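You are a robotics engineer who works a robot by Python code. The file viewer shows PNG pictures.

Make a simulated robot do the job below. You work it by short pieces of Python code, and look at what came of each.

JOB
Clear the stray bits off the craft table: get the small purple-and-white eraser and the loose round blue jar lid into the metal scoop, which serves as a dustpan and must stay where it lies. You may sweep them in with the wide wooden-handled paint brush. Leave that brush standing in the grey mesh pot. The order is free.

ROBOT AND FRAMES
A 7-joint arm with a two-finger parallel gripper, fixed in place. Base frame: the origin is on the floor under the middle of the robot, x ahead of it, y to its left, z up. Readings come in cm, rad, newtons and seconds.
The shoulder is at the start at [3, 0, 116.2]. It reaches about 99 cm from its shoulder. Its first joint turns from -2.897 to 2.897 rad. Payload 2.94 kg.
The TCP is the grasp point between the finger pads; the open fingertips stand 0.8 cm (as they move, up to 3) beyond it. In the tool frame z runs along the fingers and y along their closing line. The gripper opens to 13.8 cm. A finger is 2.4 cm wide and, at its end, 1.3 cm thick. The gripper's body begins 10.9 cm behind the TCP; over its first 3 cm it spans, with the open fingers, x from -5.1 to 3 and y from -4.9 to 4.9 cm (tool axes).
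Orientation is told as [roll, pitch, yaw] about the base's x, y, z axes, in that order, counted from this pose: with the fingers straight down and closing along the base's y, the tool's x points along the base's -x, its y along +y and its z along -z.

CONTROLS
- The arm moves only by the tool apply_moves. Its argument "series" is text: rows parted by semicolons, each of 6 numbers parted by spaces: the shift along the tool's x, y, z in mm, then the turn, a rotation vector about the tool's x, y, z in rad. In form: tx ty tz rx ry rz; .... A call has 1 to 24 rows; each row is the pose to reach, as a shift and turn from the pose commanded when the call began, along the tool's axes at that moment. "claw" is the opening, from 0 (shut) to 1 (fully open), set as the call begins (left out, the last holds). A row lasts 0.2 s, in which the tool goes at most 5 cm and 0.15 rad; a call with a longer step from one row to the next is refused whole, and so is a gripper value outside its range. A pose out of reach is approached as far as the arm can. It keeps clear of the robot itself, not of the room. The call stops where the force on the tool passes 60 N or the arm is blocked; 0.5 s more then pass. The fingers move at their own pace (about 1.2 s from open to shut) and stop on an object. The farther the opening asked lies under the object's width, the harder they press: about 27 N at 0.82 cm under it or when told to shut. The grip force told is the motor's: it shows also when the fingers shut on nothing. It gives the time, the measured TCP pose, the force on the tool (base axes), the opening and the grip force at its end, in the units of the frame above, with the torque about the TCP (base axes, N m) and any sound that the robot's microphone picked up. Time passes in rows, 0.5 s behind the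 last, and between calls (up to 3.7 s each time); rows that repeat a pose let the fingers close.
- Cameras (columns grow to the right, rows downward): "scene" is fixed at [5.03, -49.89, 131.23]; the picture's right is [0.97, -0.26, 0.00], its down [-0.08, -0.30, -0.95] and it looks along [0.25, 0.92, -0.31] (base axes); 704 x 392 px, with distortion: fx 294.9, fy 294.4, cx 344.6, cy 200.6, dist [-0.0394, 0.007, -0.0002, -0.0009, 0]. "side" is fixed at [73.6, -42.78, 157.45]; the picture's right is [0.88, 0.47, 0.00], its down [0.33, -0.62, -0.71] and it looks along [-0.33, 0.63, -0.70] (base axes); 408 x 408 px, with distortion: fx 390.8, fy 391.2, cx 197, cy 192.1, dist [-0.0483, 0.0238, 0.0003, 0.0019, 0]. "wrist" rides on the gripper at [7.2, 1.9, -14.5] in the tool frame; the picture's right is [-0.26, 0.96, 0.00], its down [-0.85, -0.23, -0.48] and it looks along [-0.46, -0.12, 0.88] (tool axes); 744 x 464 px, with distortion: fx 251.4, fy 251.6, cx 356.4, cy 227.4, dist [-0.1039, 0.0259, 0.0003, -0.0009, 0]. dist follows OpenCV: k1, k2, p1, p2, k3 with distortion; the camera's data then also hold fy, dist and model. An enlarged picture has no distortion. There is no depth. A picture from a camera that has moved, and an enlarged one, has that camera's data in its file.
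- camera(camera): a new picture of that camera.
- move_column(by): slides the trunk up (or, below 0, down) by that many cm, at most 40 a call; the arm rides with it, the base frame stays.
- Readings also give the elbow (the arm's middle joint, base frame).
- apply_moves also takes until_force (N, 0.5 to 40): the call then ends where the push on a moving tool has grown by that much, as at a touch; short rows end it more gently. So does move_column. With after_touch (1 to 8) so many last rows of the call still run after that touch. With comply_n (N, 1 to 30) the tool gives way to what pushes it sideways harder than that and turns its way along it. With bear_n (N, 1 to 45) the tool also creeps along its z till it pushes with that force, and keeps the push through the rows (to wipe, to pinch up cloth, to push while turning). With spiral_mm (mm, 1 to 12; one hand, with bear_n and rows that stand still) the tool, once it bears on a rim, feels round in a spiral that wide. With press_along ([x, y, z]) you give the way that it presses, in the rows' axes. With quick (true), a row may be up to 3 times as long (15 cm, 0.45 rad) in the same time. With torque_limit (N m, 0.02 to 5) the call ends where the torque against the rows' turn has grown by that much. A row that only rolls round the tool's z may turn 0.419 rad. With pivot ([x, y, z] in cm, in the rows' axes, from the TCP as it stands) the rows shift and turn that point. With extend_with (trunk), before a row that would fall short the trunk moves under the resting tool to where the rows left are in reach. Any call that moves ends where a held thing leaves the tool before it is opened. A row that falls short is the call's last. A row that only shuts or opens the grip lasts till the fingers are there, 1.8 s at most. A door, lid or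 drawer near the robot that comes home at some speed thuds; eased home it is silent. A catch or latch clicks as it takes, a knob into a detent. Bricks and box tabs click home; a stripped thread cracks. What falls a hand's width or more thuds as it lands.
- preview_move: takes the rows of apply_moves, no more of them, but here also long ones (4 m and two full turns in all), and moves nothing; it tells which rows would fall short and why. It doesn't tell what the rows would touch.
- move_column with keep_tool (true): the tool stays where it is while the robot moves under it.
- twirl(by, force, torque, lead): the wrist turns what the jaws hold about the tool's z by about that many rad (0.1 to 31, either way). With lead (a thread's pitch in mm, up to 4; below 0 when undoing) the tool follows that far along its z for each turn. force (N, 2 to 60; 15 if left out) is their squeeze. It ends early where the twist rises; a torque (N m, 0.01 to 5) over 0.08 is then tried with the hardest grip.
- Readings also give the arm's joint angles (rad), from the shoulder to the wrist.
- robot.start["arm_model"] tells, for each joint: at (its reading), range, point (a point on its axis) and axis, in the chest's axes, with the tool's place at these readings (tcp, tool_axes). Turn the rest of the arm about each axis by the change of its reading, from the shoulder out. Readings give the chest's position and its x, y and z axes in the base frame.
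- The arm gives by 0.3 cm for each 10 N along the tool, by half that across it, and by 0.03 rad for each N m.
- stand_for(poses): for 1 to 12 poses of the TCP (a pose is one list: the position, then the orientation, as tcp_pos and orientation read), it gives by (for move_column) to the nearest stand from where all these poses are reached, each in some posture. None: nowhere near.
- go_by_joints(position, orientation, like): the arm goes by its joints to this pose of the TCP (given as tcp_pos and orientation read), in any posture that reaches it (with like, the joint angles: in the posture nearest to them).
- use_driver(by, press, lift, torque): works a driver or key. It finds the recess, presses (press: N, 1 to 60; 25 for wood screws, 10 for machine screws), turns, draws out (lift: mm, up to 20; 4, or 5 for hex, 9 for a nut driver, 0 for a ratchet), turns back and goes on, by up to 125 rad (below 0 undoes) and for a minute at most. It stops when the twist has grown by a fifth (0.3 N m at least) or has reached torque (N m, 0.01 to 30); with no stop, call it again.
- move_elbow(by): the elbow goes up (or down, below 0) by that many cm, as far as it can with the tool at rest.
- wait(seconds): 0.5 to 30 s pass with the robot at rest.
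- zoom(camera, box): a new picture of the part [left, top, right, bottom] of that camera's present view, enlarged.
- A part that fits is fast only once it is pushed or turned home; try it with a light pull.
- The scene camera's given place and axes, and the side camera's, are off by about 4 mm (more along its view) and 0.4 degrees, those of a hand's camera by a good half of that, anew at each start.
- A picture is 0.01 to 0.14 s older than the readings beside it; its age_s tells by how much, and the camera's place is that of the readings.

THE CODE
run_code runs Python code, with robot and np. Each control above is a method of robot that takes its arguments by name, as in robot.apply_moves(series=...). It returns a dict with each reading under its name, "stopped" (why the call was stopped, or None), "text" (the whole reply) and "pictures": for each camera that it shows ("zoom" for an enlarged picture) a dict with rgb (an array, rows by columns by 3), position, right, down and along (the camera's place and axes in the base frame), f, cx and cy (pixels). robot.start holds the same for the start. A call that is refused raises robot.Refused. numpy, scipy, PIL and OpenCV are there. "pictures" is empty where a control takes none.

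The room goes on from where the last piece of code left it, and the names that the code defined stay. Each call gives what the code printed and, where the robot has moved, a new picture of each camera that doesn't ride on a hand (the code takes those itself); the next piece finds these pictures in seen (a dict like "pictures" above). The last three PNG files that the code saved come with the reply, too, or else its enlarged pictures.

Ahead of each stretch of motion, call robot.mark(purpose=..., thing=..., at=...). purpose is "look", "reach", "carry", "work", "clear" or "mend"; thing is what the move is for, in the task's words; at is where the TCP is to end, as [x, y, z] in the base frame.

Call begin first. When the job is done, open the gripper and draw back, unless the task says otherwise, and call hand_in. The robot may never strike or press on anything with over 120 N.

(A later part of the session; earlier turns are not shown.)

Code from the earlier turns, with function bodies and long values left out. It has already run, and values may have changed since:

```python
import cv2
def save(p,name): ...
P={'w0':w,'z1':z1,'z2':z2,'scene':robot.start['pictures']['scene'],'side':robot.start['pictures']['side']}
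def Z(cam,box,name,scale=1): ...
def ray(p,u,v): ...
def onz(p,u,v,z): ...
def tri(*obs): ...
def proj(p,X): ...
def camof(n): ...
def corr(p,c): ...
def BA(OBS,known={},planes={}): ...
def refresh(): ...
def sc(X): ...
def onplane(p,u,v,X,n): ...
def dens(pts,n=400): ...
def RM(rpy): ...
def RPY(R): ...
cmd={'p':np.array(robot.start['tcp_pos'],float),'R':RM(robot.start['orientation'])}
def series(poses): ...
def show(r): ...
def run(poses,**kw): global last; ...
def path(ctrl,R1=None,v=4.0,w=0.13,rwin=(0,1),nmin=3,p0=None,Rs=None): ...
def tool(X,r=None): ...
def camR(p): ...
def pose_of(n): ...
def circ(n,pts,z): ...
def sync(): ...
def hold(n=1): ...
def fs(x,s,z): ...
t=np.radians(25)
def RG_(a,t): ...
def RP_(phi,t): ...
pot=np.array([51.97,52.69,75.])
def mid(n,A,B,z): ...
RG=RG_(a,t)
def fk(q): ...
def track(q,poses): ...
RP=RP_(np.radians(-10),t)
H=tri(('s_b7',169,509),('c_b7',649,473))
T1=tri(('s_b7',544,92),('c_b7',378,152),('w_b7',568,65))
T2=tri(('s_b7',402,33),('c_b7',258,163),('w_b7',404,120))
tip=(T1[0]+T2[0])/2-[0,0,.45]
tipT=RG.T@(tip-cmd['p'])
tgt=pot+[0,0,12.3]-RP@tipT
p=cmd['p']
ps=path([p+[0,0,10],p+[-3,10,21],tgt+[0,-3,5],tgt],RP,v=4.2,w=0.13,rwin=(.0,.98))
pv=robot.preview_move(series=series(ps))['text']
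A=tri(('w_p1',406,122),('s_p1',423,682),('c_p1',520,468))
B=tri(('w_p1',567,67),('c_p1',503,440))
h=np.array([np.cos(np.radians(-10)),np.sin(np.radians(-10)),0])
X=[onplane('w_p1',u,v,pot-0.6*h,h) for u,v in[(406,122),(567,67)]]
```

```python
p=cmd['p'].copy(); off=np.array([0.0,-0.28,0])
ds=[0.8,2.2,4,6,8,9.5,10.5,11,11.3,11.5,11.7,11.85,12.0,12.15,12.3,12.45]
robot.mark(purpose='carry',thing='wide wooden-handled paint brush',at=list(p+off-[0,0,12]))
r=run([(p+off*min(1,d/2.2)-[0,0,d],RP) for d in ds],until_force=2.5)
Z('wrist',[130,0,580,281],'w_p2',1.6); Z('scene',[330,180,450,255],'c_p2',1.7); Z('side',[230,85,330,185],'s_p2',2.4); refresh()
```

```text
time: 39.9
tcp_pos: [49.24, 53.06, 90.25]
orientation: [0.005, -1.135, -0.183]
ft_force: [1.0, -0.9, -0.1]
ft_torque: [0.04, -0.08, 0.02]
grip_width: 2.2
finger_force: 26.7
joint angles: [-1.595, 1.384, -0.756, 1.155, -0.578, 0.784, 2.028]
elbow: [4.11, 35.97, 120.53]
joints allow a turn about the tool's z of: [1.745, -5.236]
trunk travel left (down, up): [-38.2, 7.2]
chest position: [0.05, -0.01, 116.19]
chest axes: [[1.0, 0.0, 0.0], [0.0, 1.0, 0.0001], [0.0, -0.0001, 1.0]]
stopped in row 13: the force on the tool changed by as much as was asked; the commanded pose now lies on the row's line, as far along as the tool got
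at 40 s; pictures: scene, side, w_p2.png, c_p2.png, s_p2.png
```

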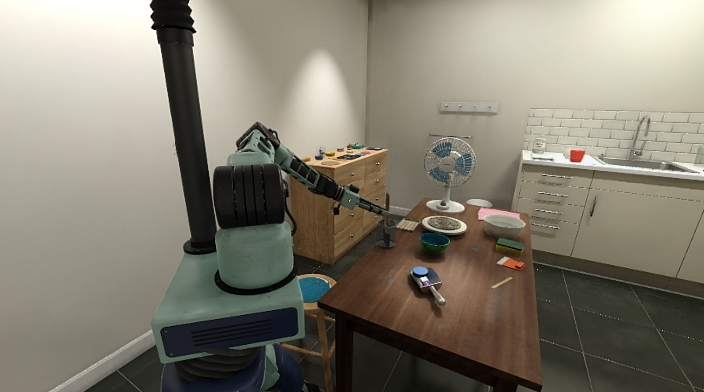

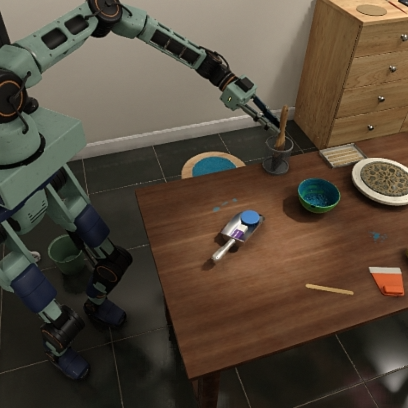

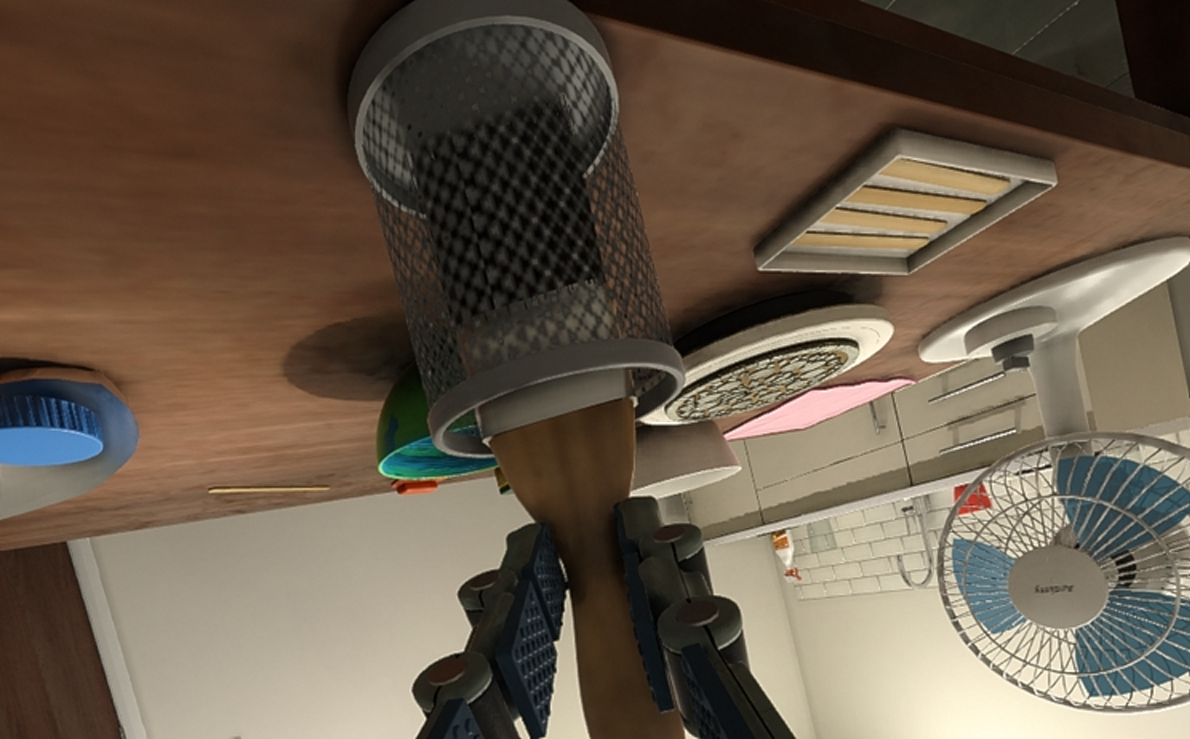

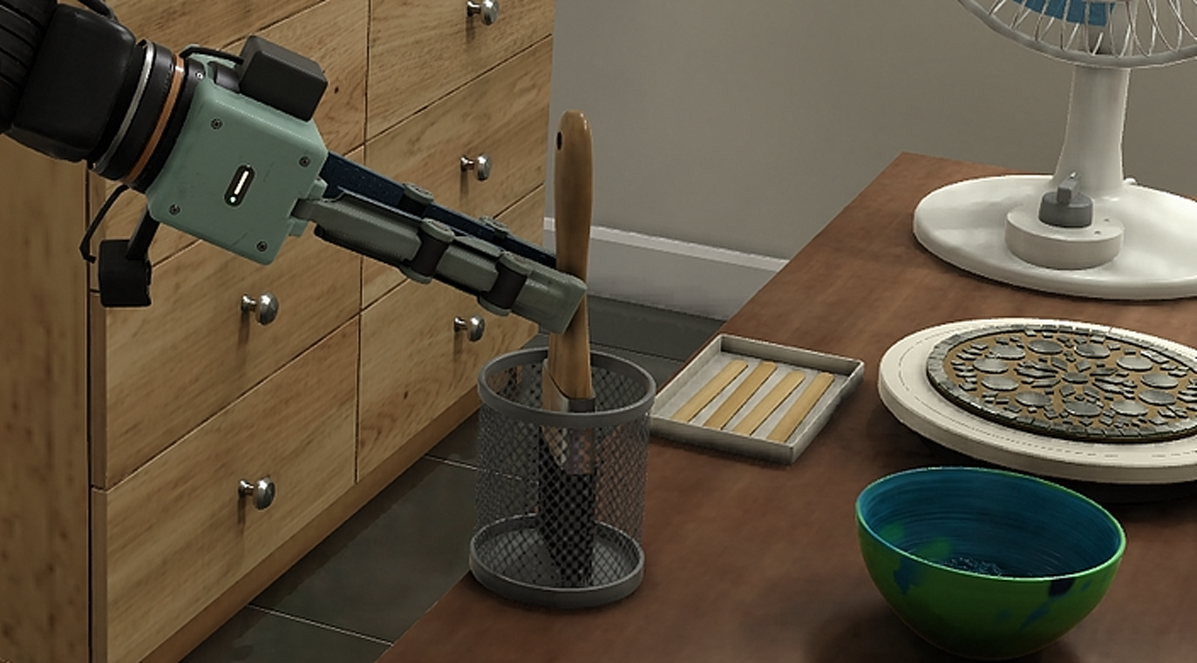

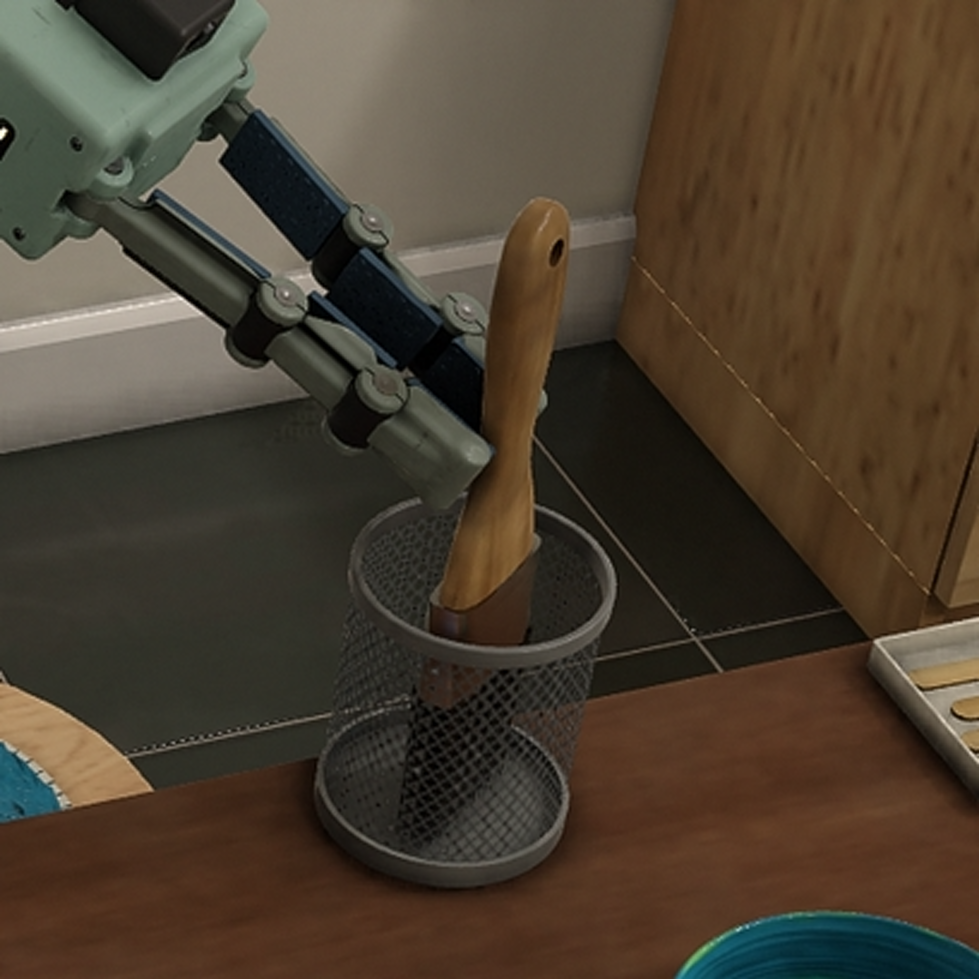

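```python
back=cmd['p']-14*RP[:,2]
robot.mark(purpose='clear',thing='wide wooden-handled paint brush',at=list(back))
r=run(hold(1),claw=0.5)
Z('wrist',[130,0,580,281],'w_p3',1.6); Z('scene',[330,180,450,255],'c_p3',1.7); refresh()
```

```text
time: 40.6
tcp_pos: [49.22, 53.07, 90.21]
orientation: [0.005, -1.135, -0.185]
ft_force: [0.8, 0.2, 0.5]
mean force: [-0.14, 0.0, 0.02]
ft_torque: [0.0, 0.01, -0.02]
grip_width: 6.9
finger_force: 0.0
joint angles: [-1.595, 1.384, -0.756, 1.155, -0.578, 0.784, 2.03]
elbow: [4.11, 35.97, 120.53]
joints allow a turn about the tool's z of: [1.745, -5.236]
trunk travel left (down, up): [-38.2, 7.2]
chest position: [0.05, 0.0, 116.19]
chest axes: [[1.0, 0.0, 0.0], [0.0, 1.0, 0.0], [0.0, 0.0, 1.0]]
at 41 s; pictures: scene, side, w_p3.png, c_p3.png
```

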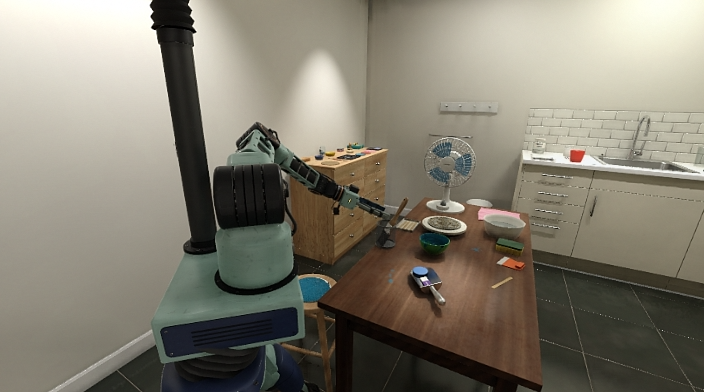

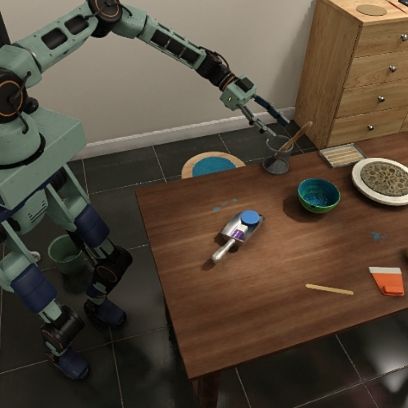

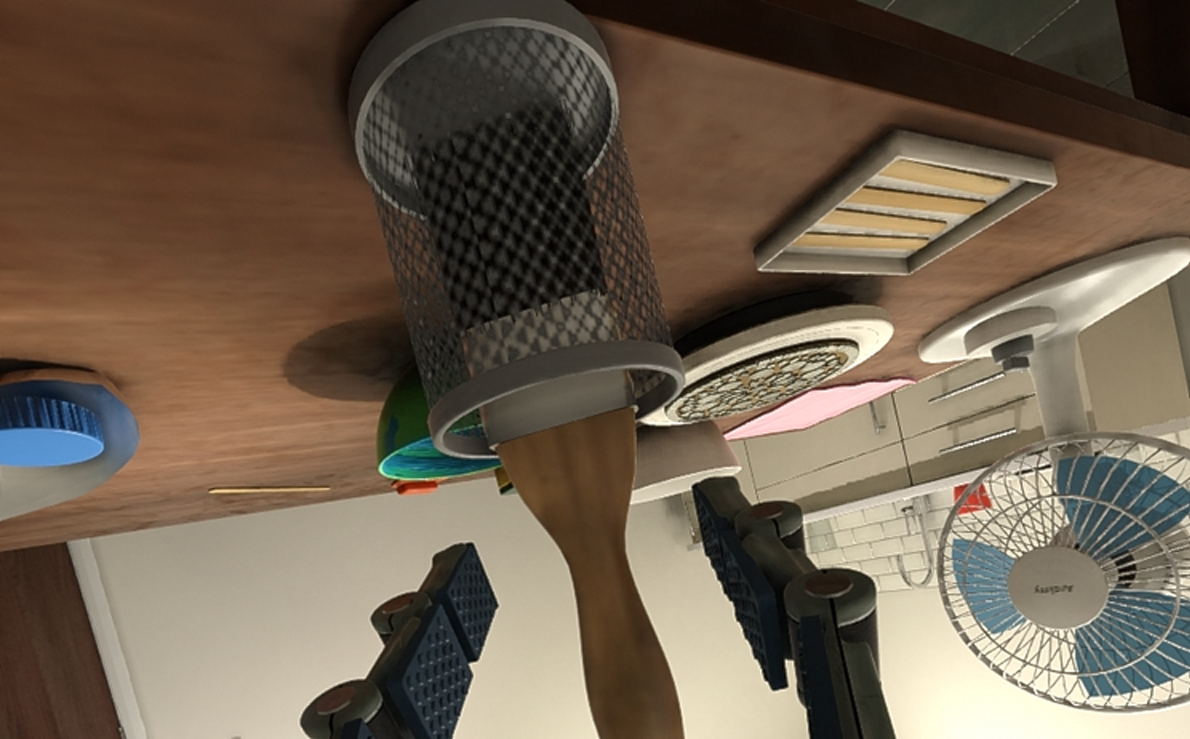

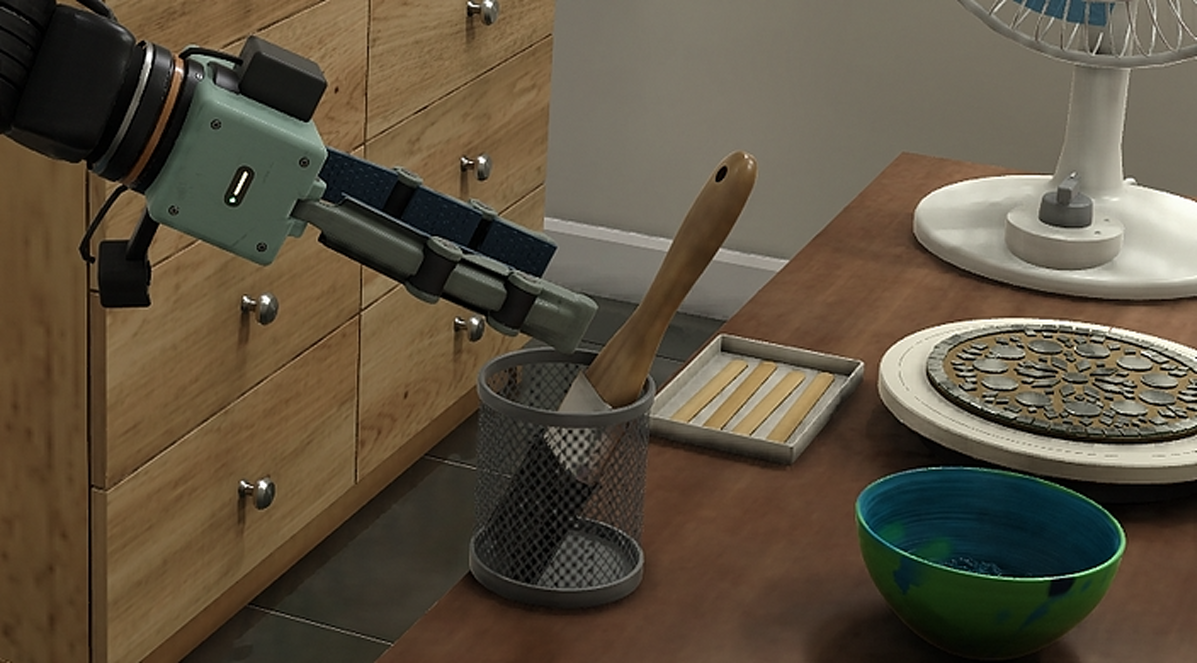

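```python
ps=path([back],RP,v=3.5); print(robot.preview_move(series=series(ps))['text'])
r=run(ps,claw=1.0)
Z('scene',[330,180,450,255],'c_p4',1.7); Z('side',[230,85,330,185],'s_p4',2.4); Z('side',[195,180,285,270],'s_fin',2); refresh()
```

```text
every row is in reach
time: 42.7
tcp_pos: [36.75, 55.39, 96.07]
orientation: [-0.007, -1.134, -0.166]
ft_force: [-0.7, 1.9, -0.8]
ft_torque: [-0.01, -0.01, 0.02]
grip_width: 13.8
finger_force: 0.2
joint angles: [-1.827, 1.23, -0.74, 1.283, -0.55, 0.948, 2.025]
elbow: [-3.57, 33.99, 125.82]
joints allow a turn about the tool's z of: [0.175, -5.236]
trunk travel left (down, up): [-38.2, 7.2]
chest position: [0.06, 0.0, 116.19]
chest axes: [[1.0, 0.0, -0.0001], [0.0, 1.0, 0.0], [0.0001, 0.0, 1.0]]
at 43 s; pictures: scene, side, c_p4.png, s_p4.png, s_fin.png
```

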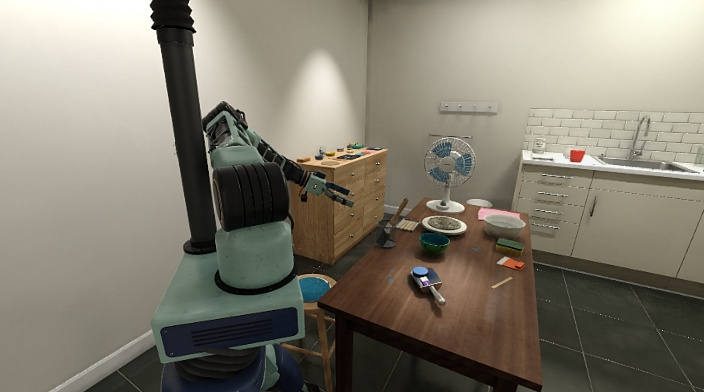

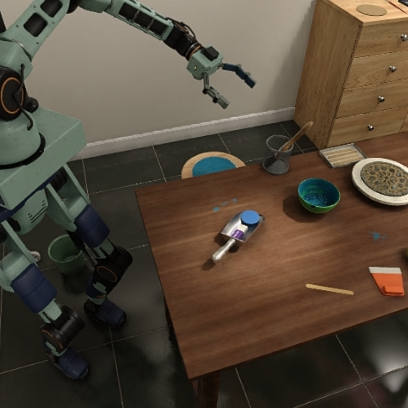

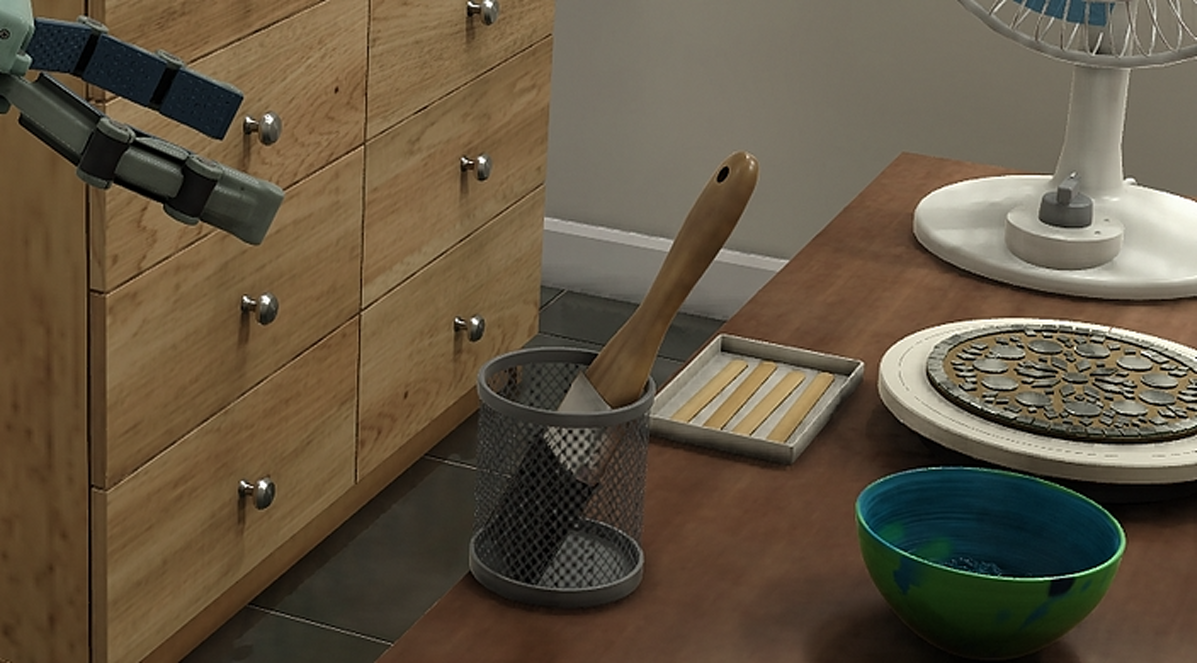

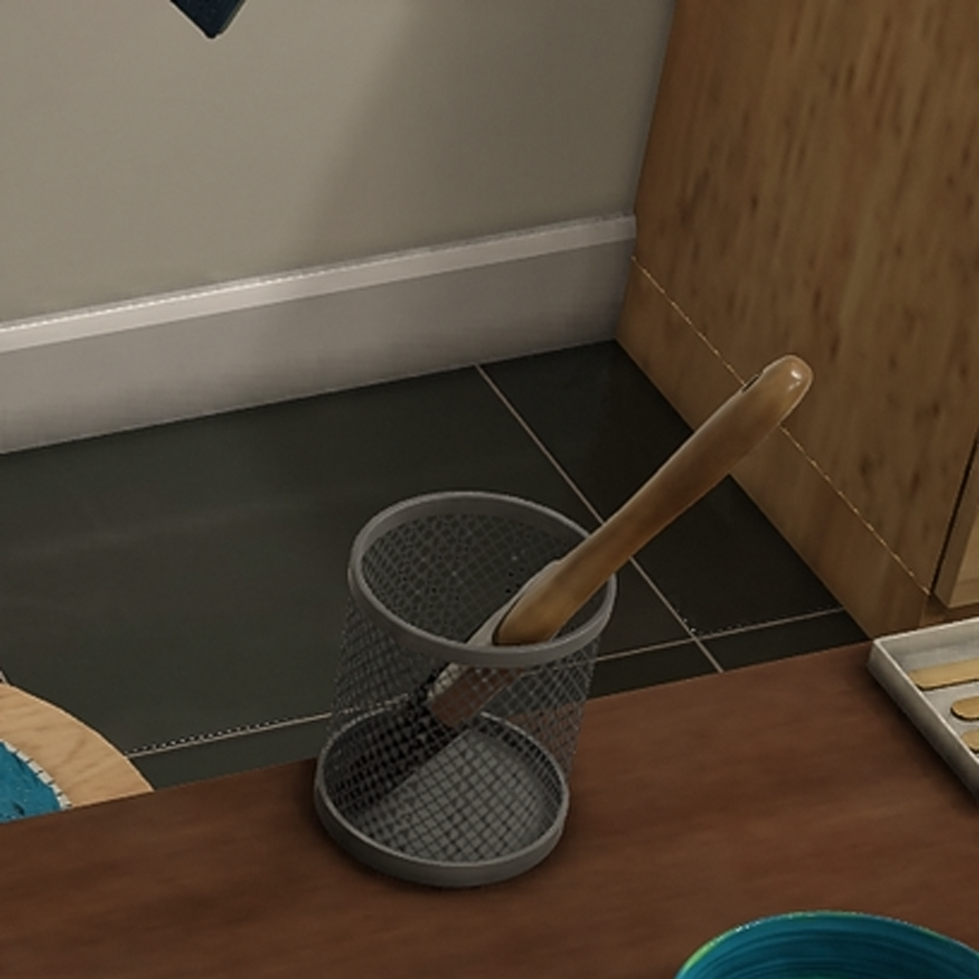

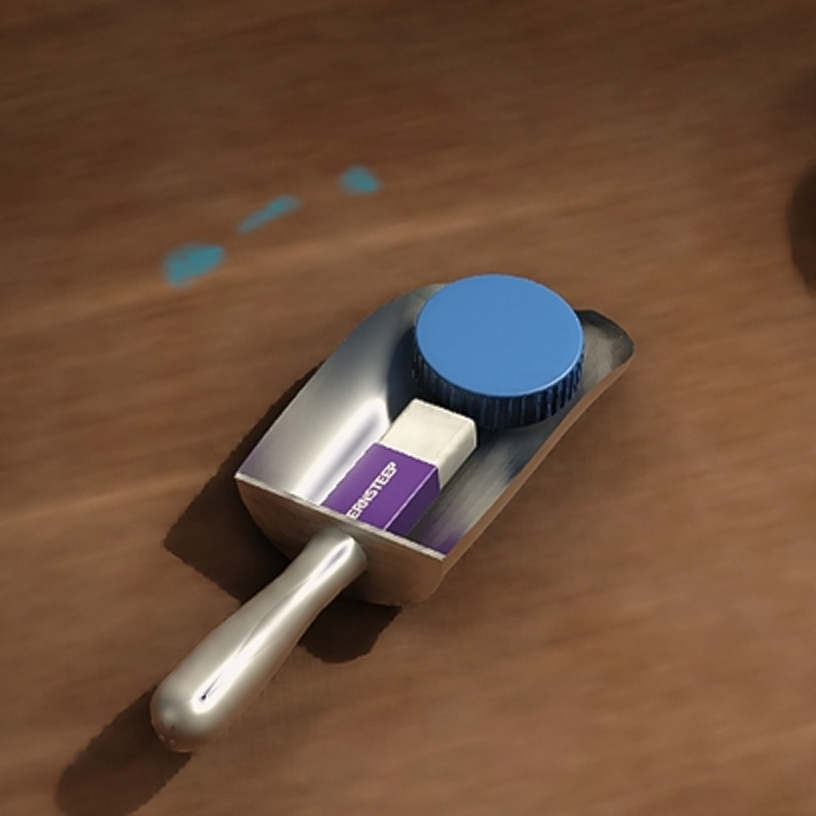

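```python
top=tri(('s_p4',799,367),('c_p4',745,156)); nk=tri(('s_p4',632,528),('c_p4',660,305)); print(top,nk)
d=top[0]-nk[0]; print('lean',np.degrees(np.arccos(d[2]/np.linalg.norm(d))))
Z('scene',[330,180,450,255],'c_p5',1.7); Z('scene',[350,190,550,360],'c_fin',1.5); Z('side',[0,0,160,160],'s_arm',1.5)
print(np.abs(cv2.blur(P['c_p5']['rgb'].astype(float),(5,5))-cv2.blur(P['c_p4']['rgb'].astype(float),(5,5)))[120:620,450:780].max())
```

```text
(array([59.97, 52.03, 95.13]), [0.03, 0.03]) (array([56.28, 52.17, 88.11]), [0.01, 0.01])
lean 27.745232396387355
2.240000000000002
at 43 s; pictures: c_p5.png, c_fin.png, s_arm.png
```

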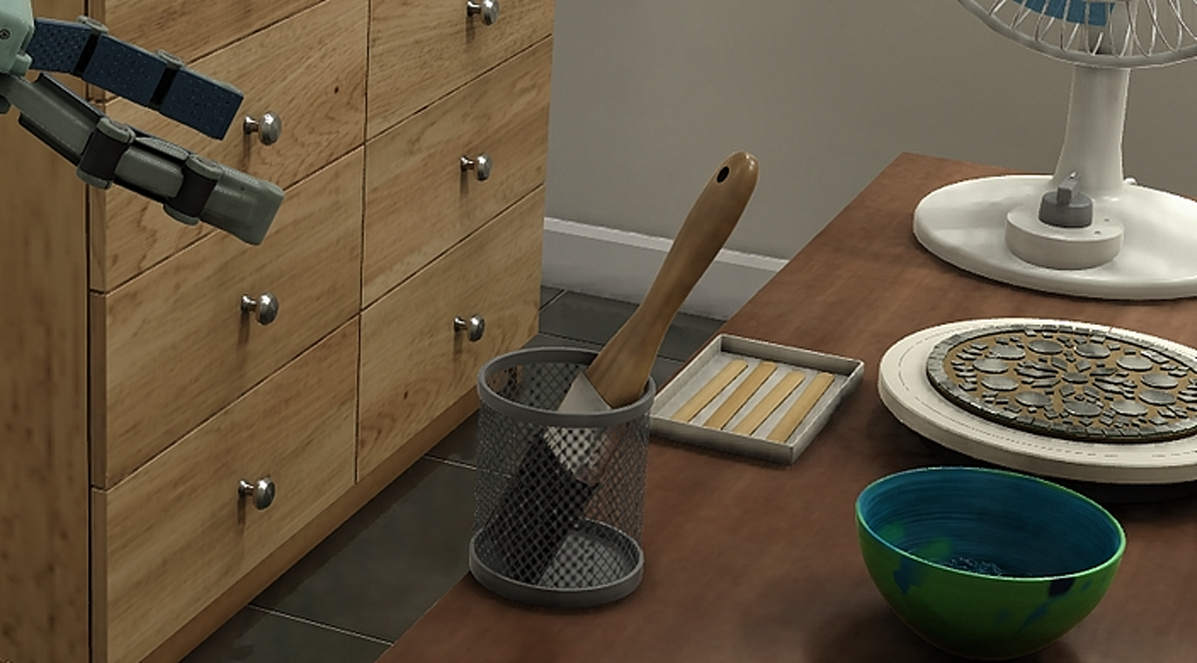

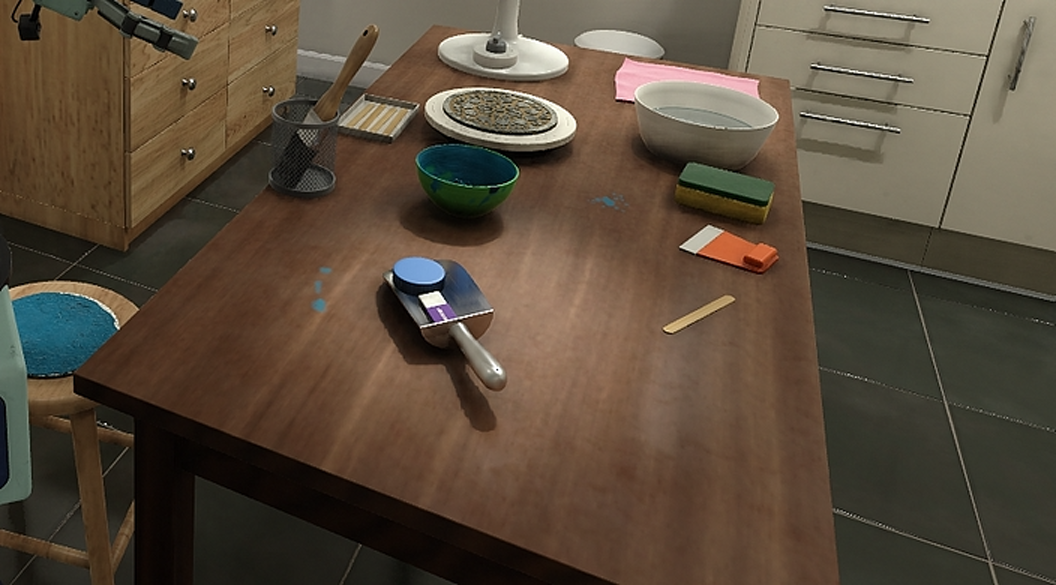

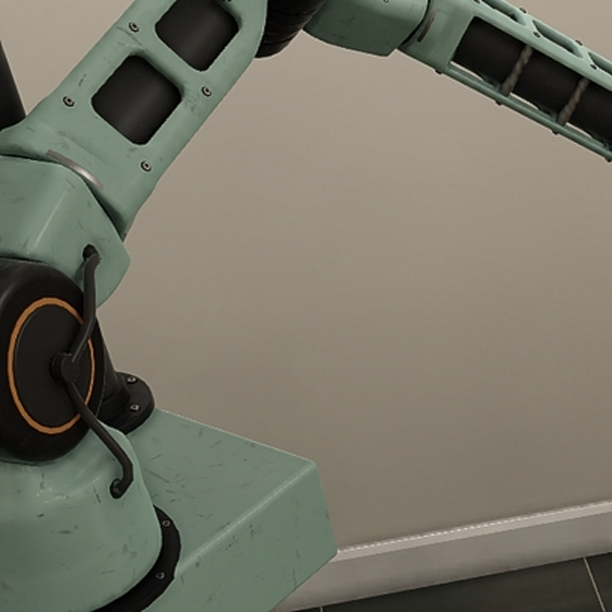

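Request:
hand_in()

```text
Handed in.
```

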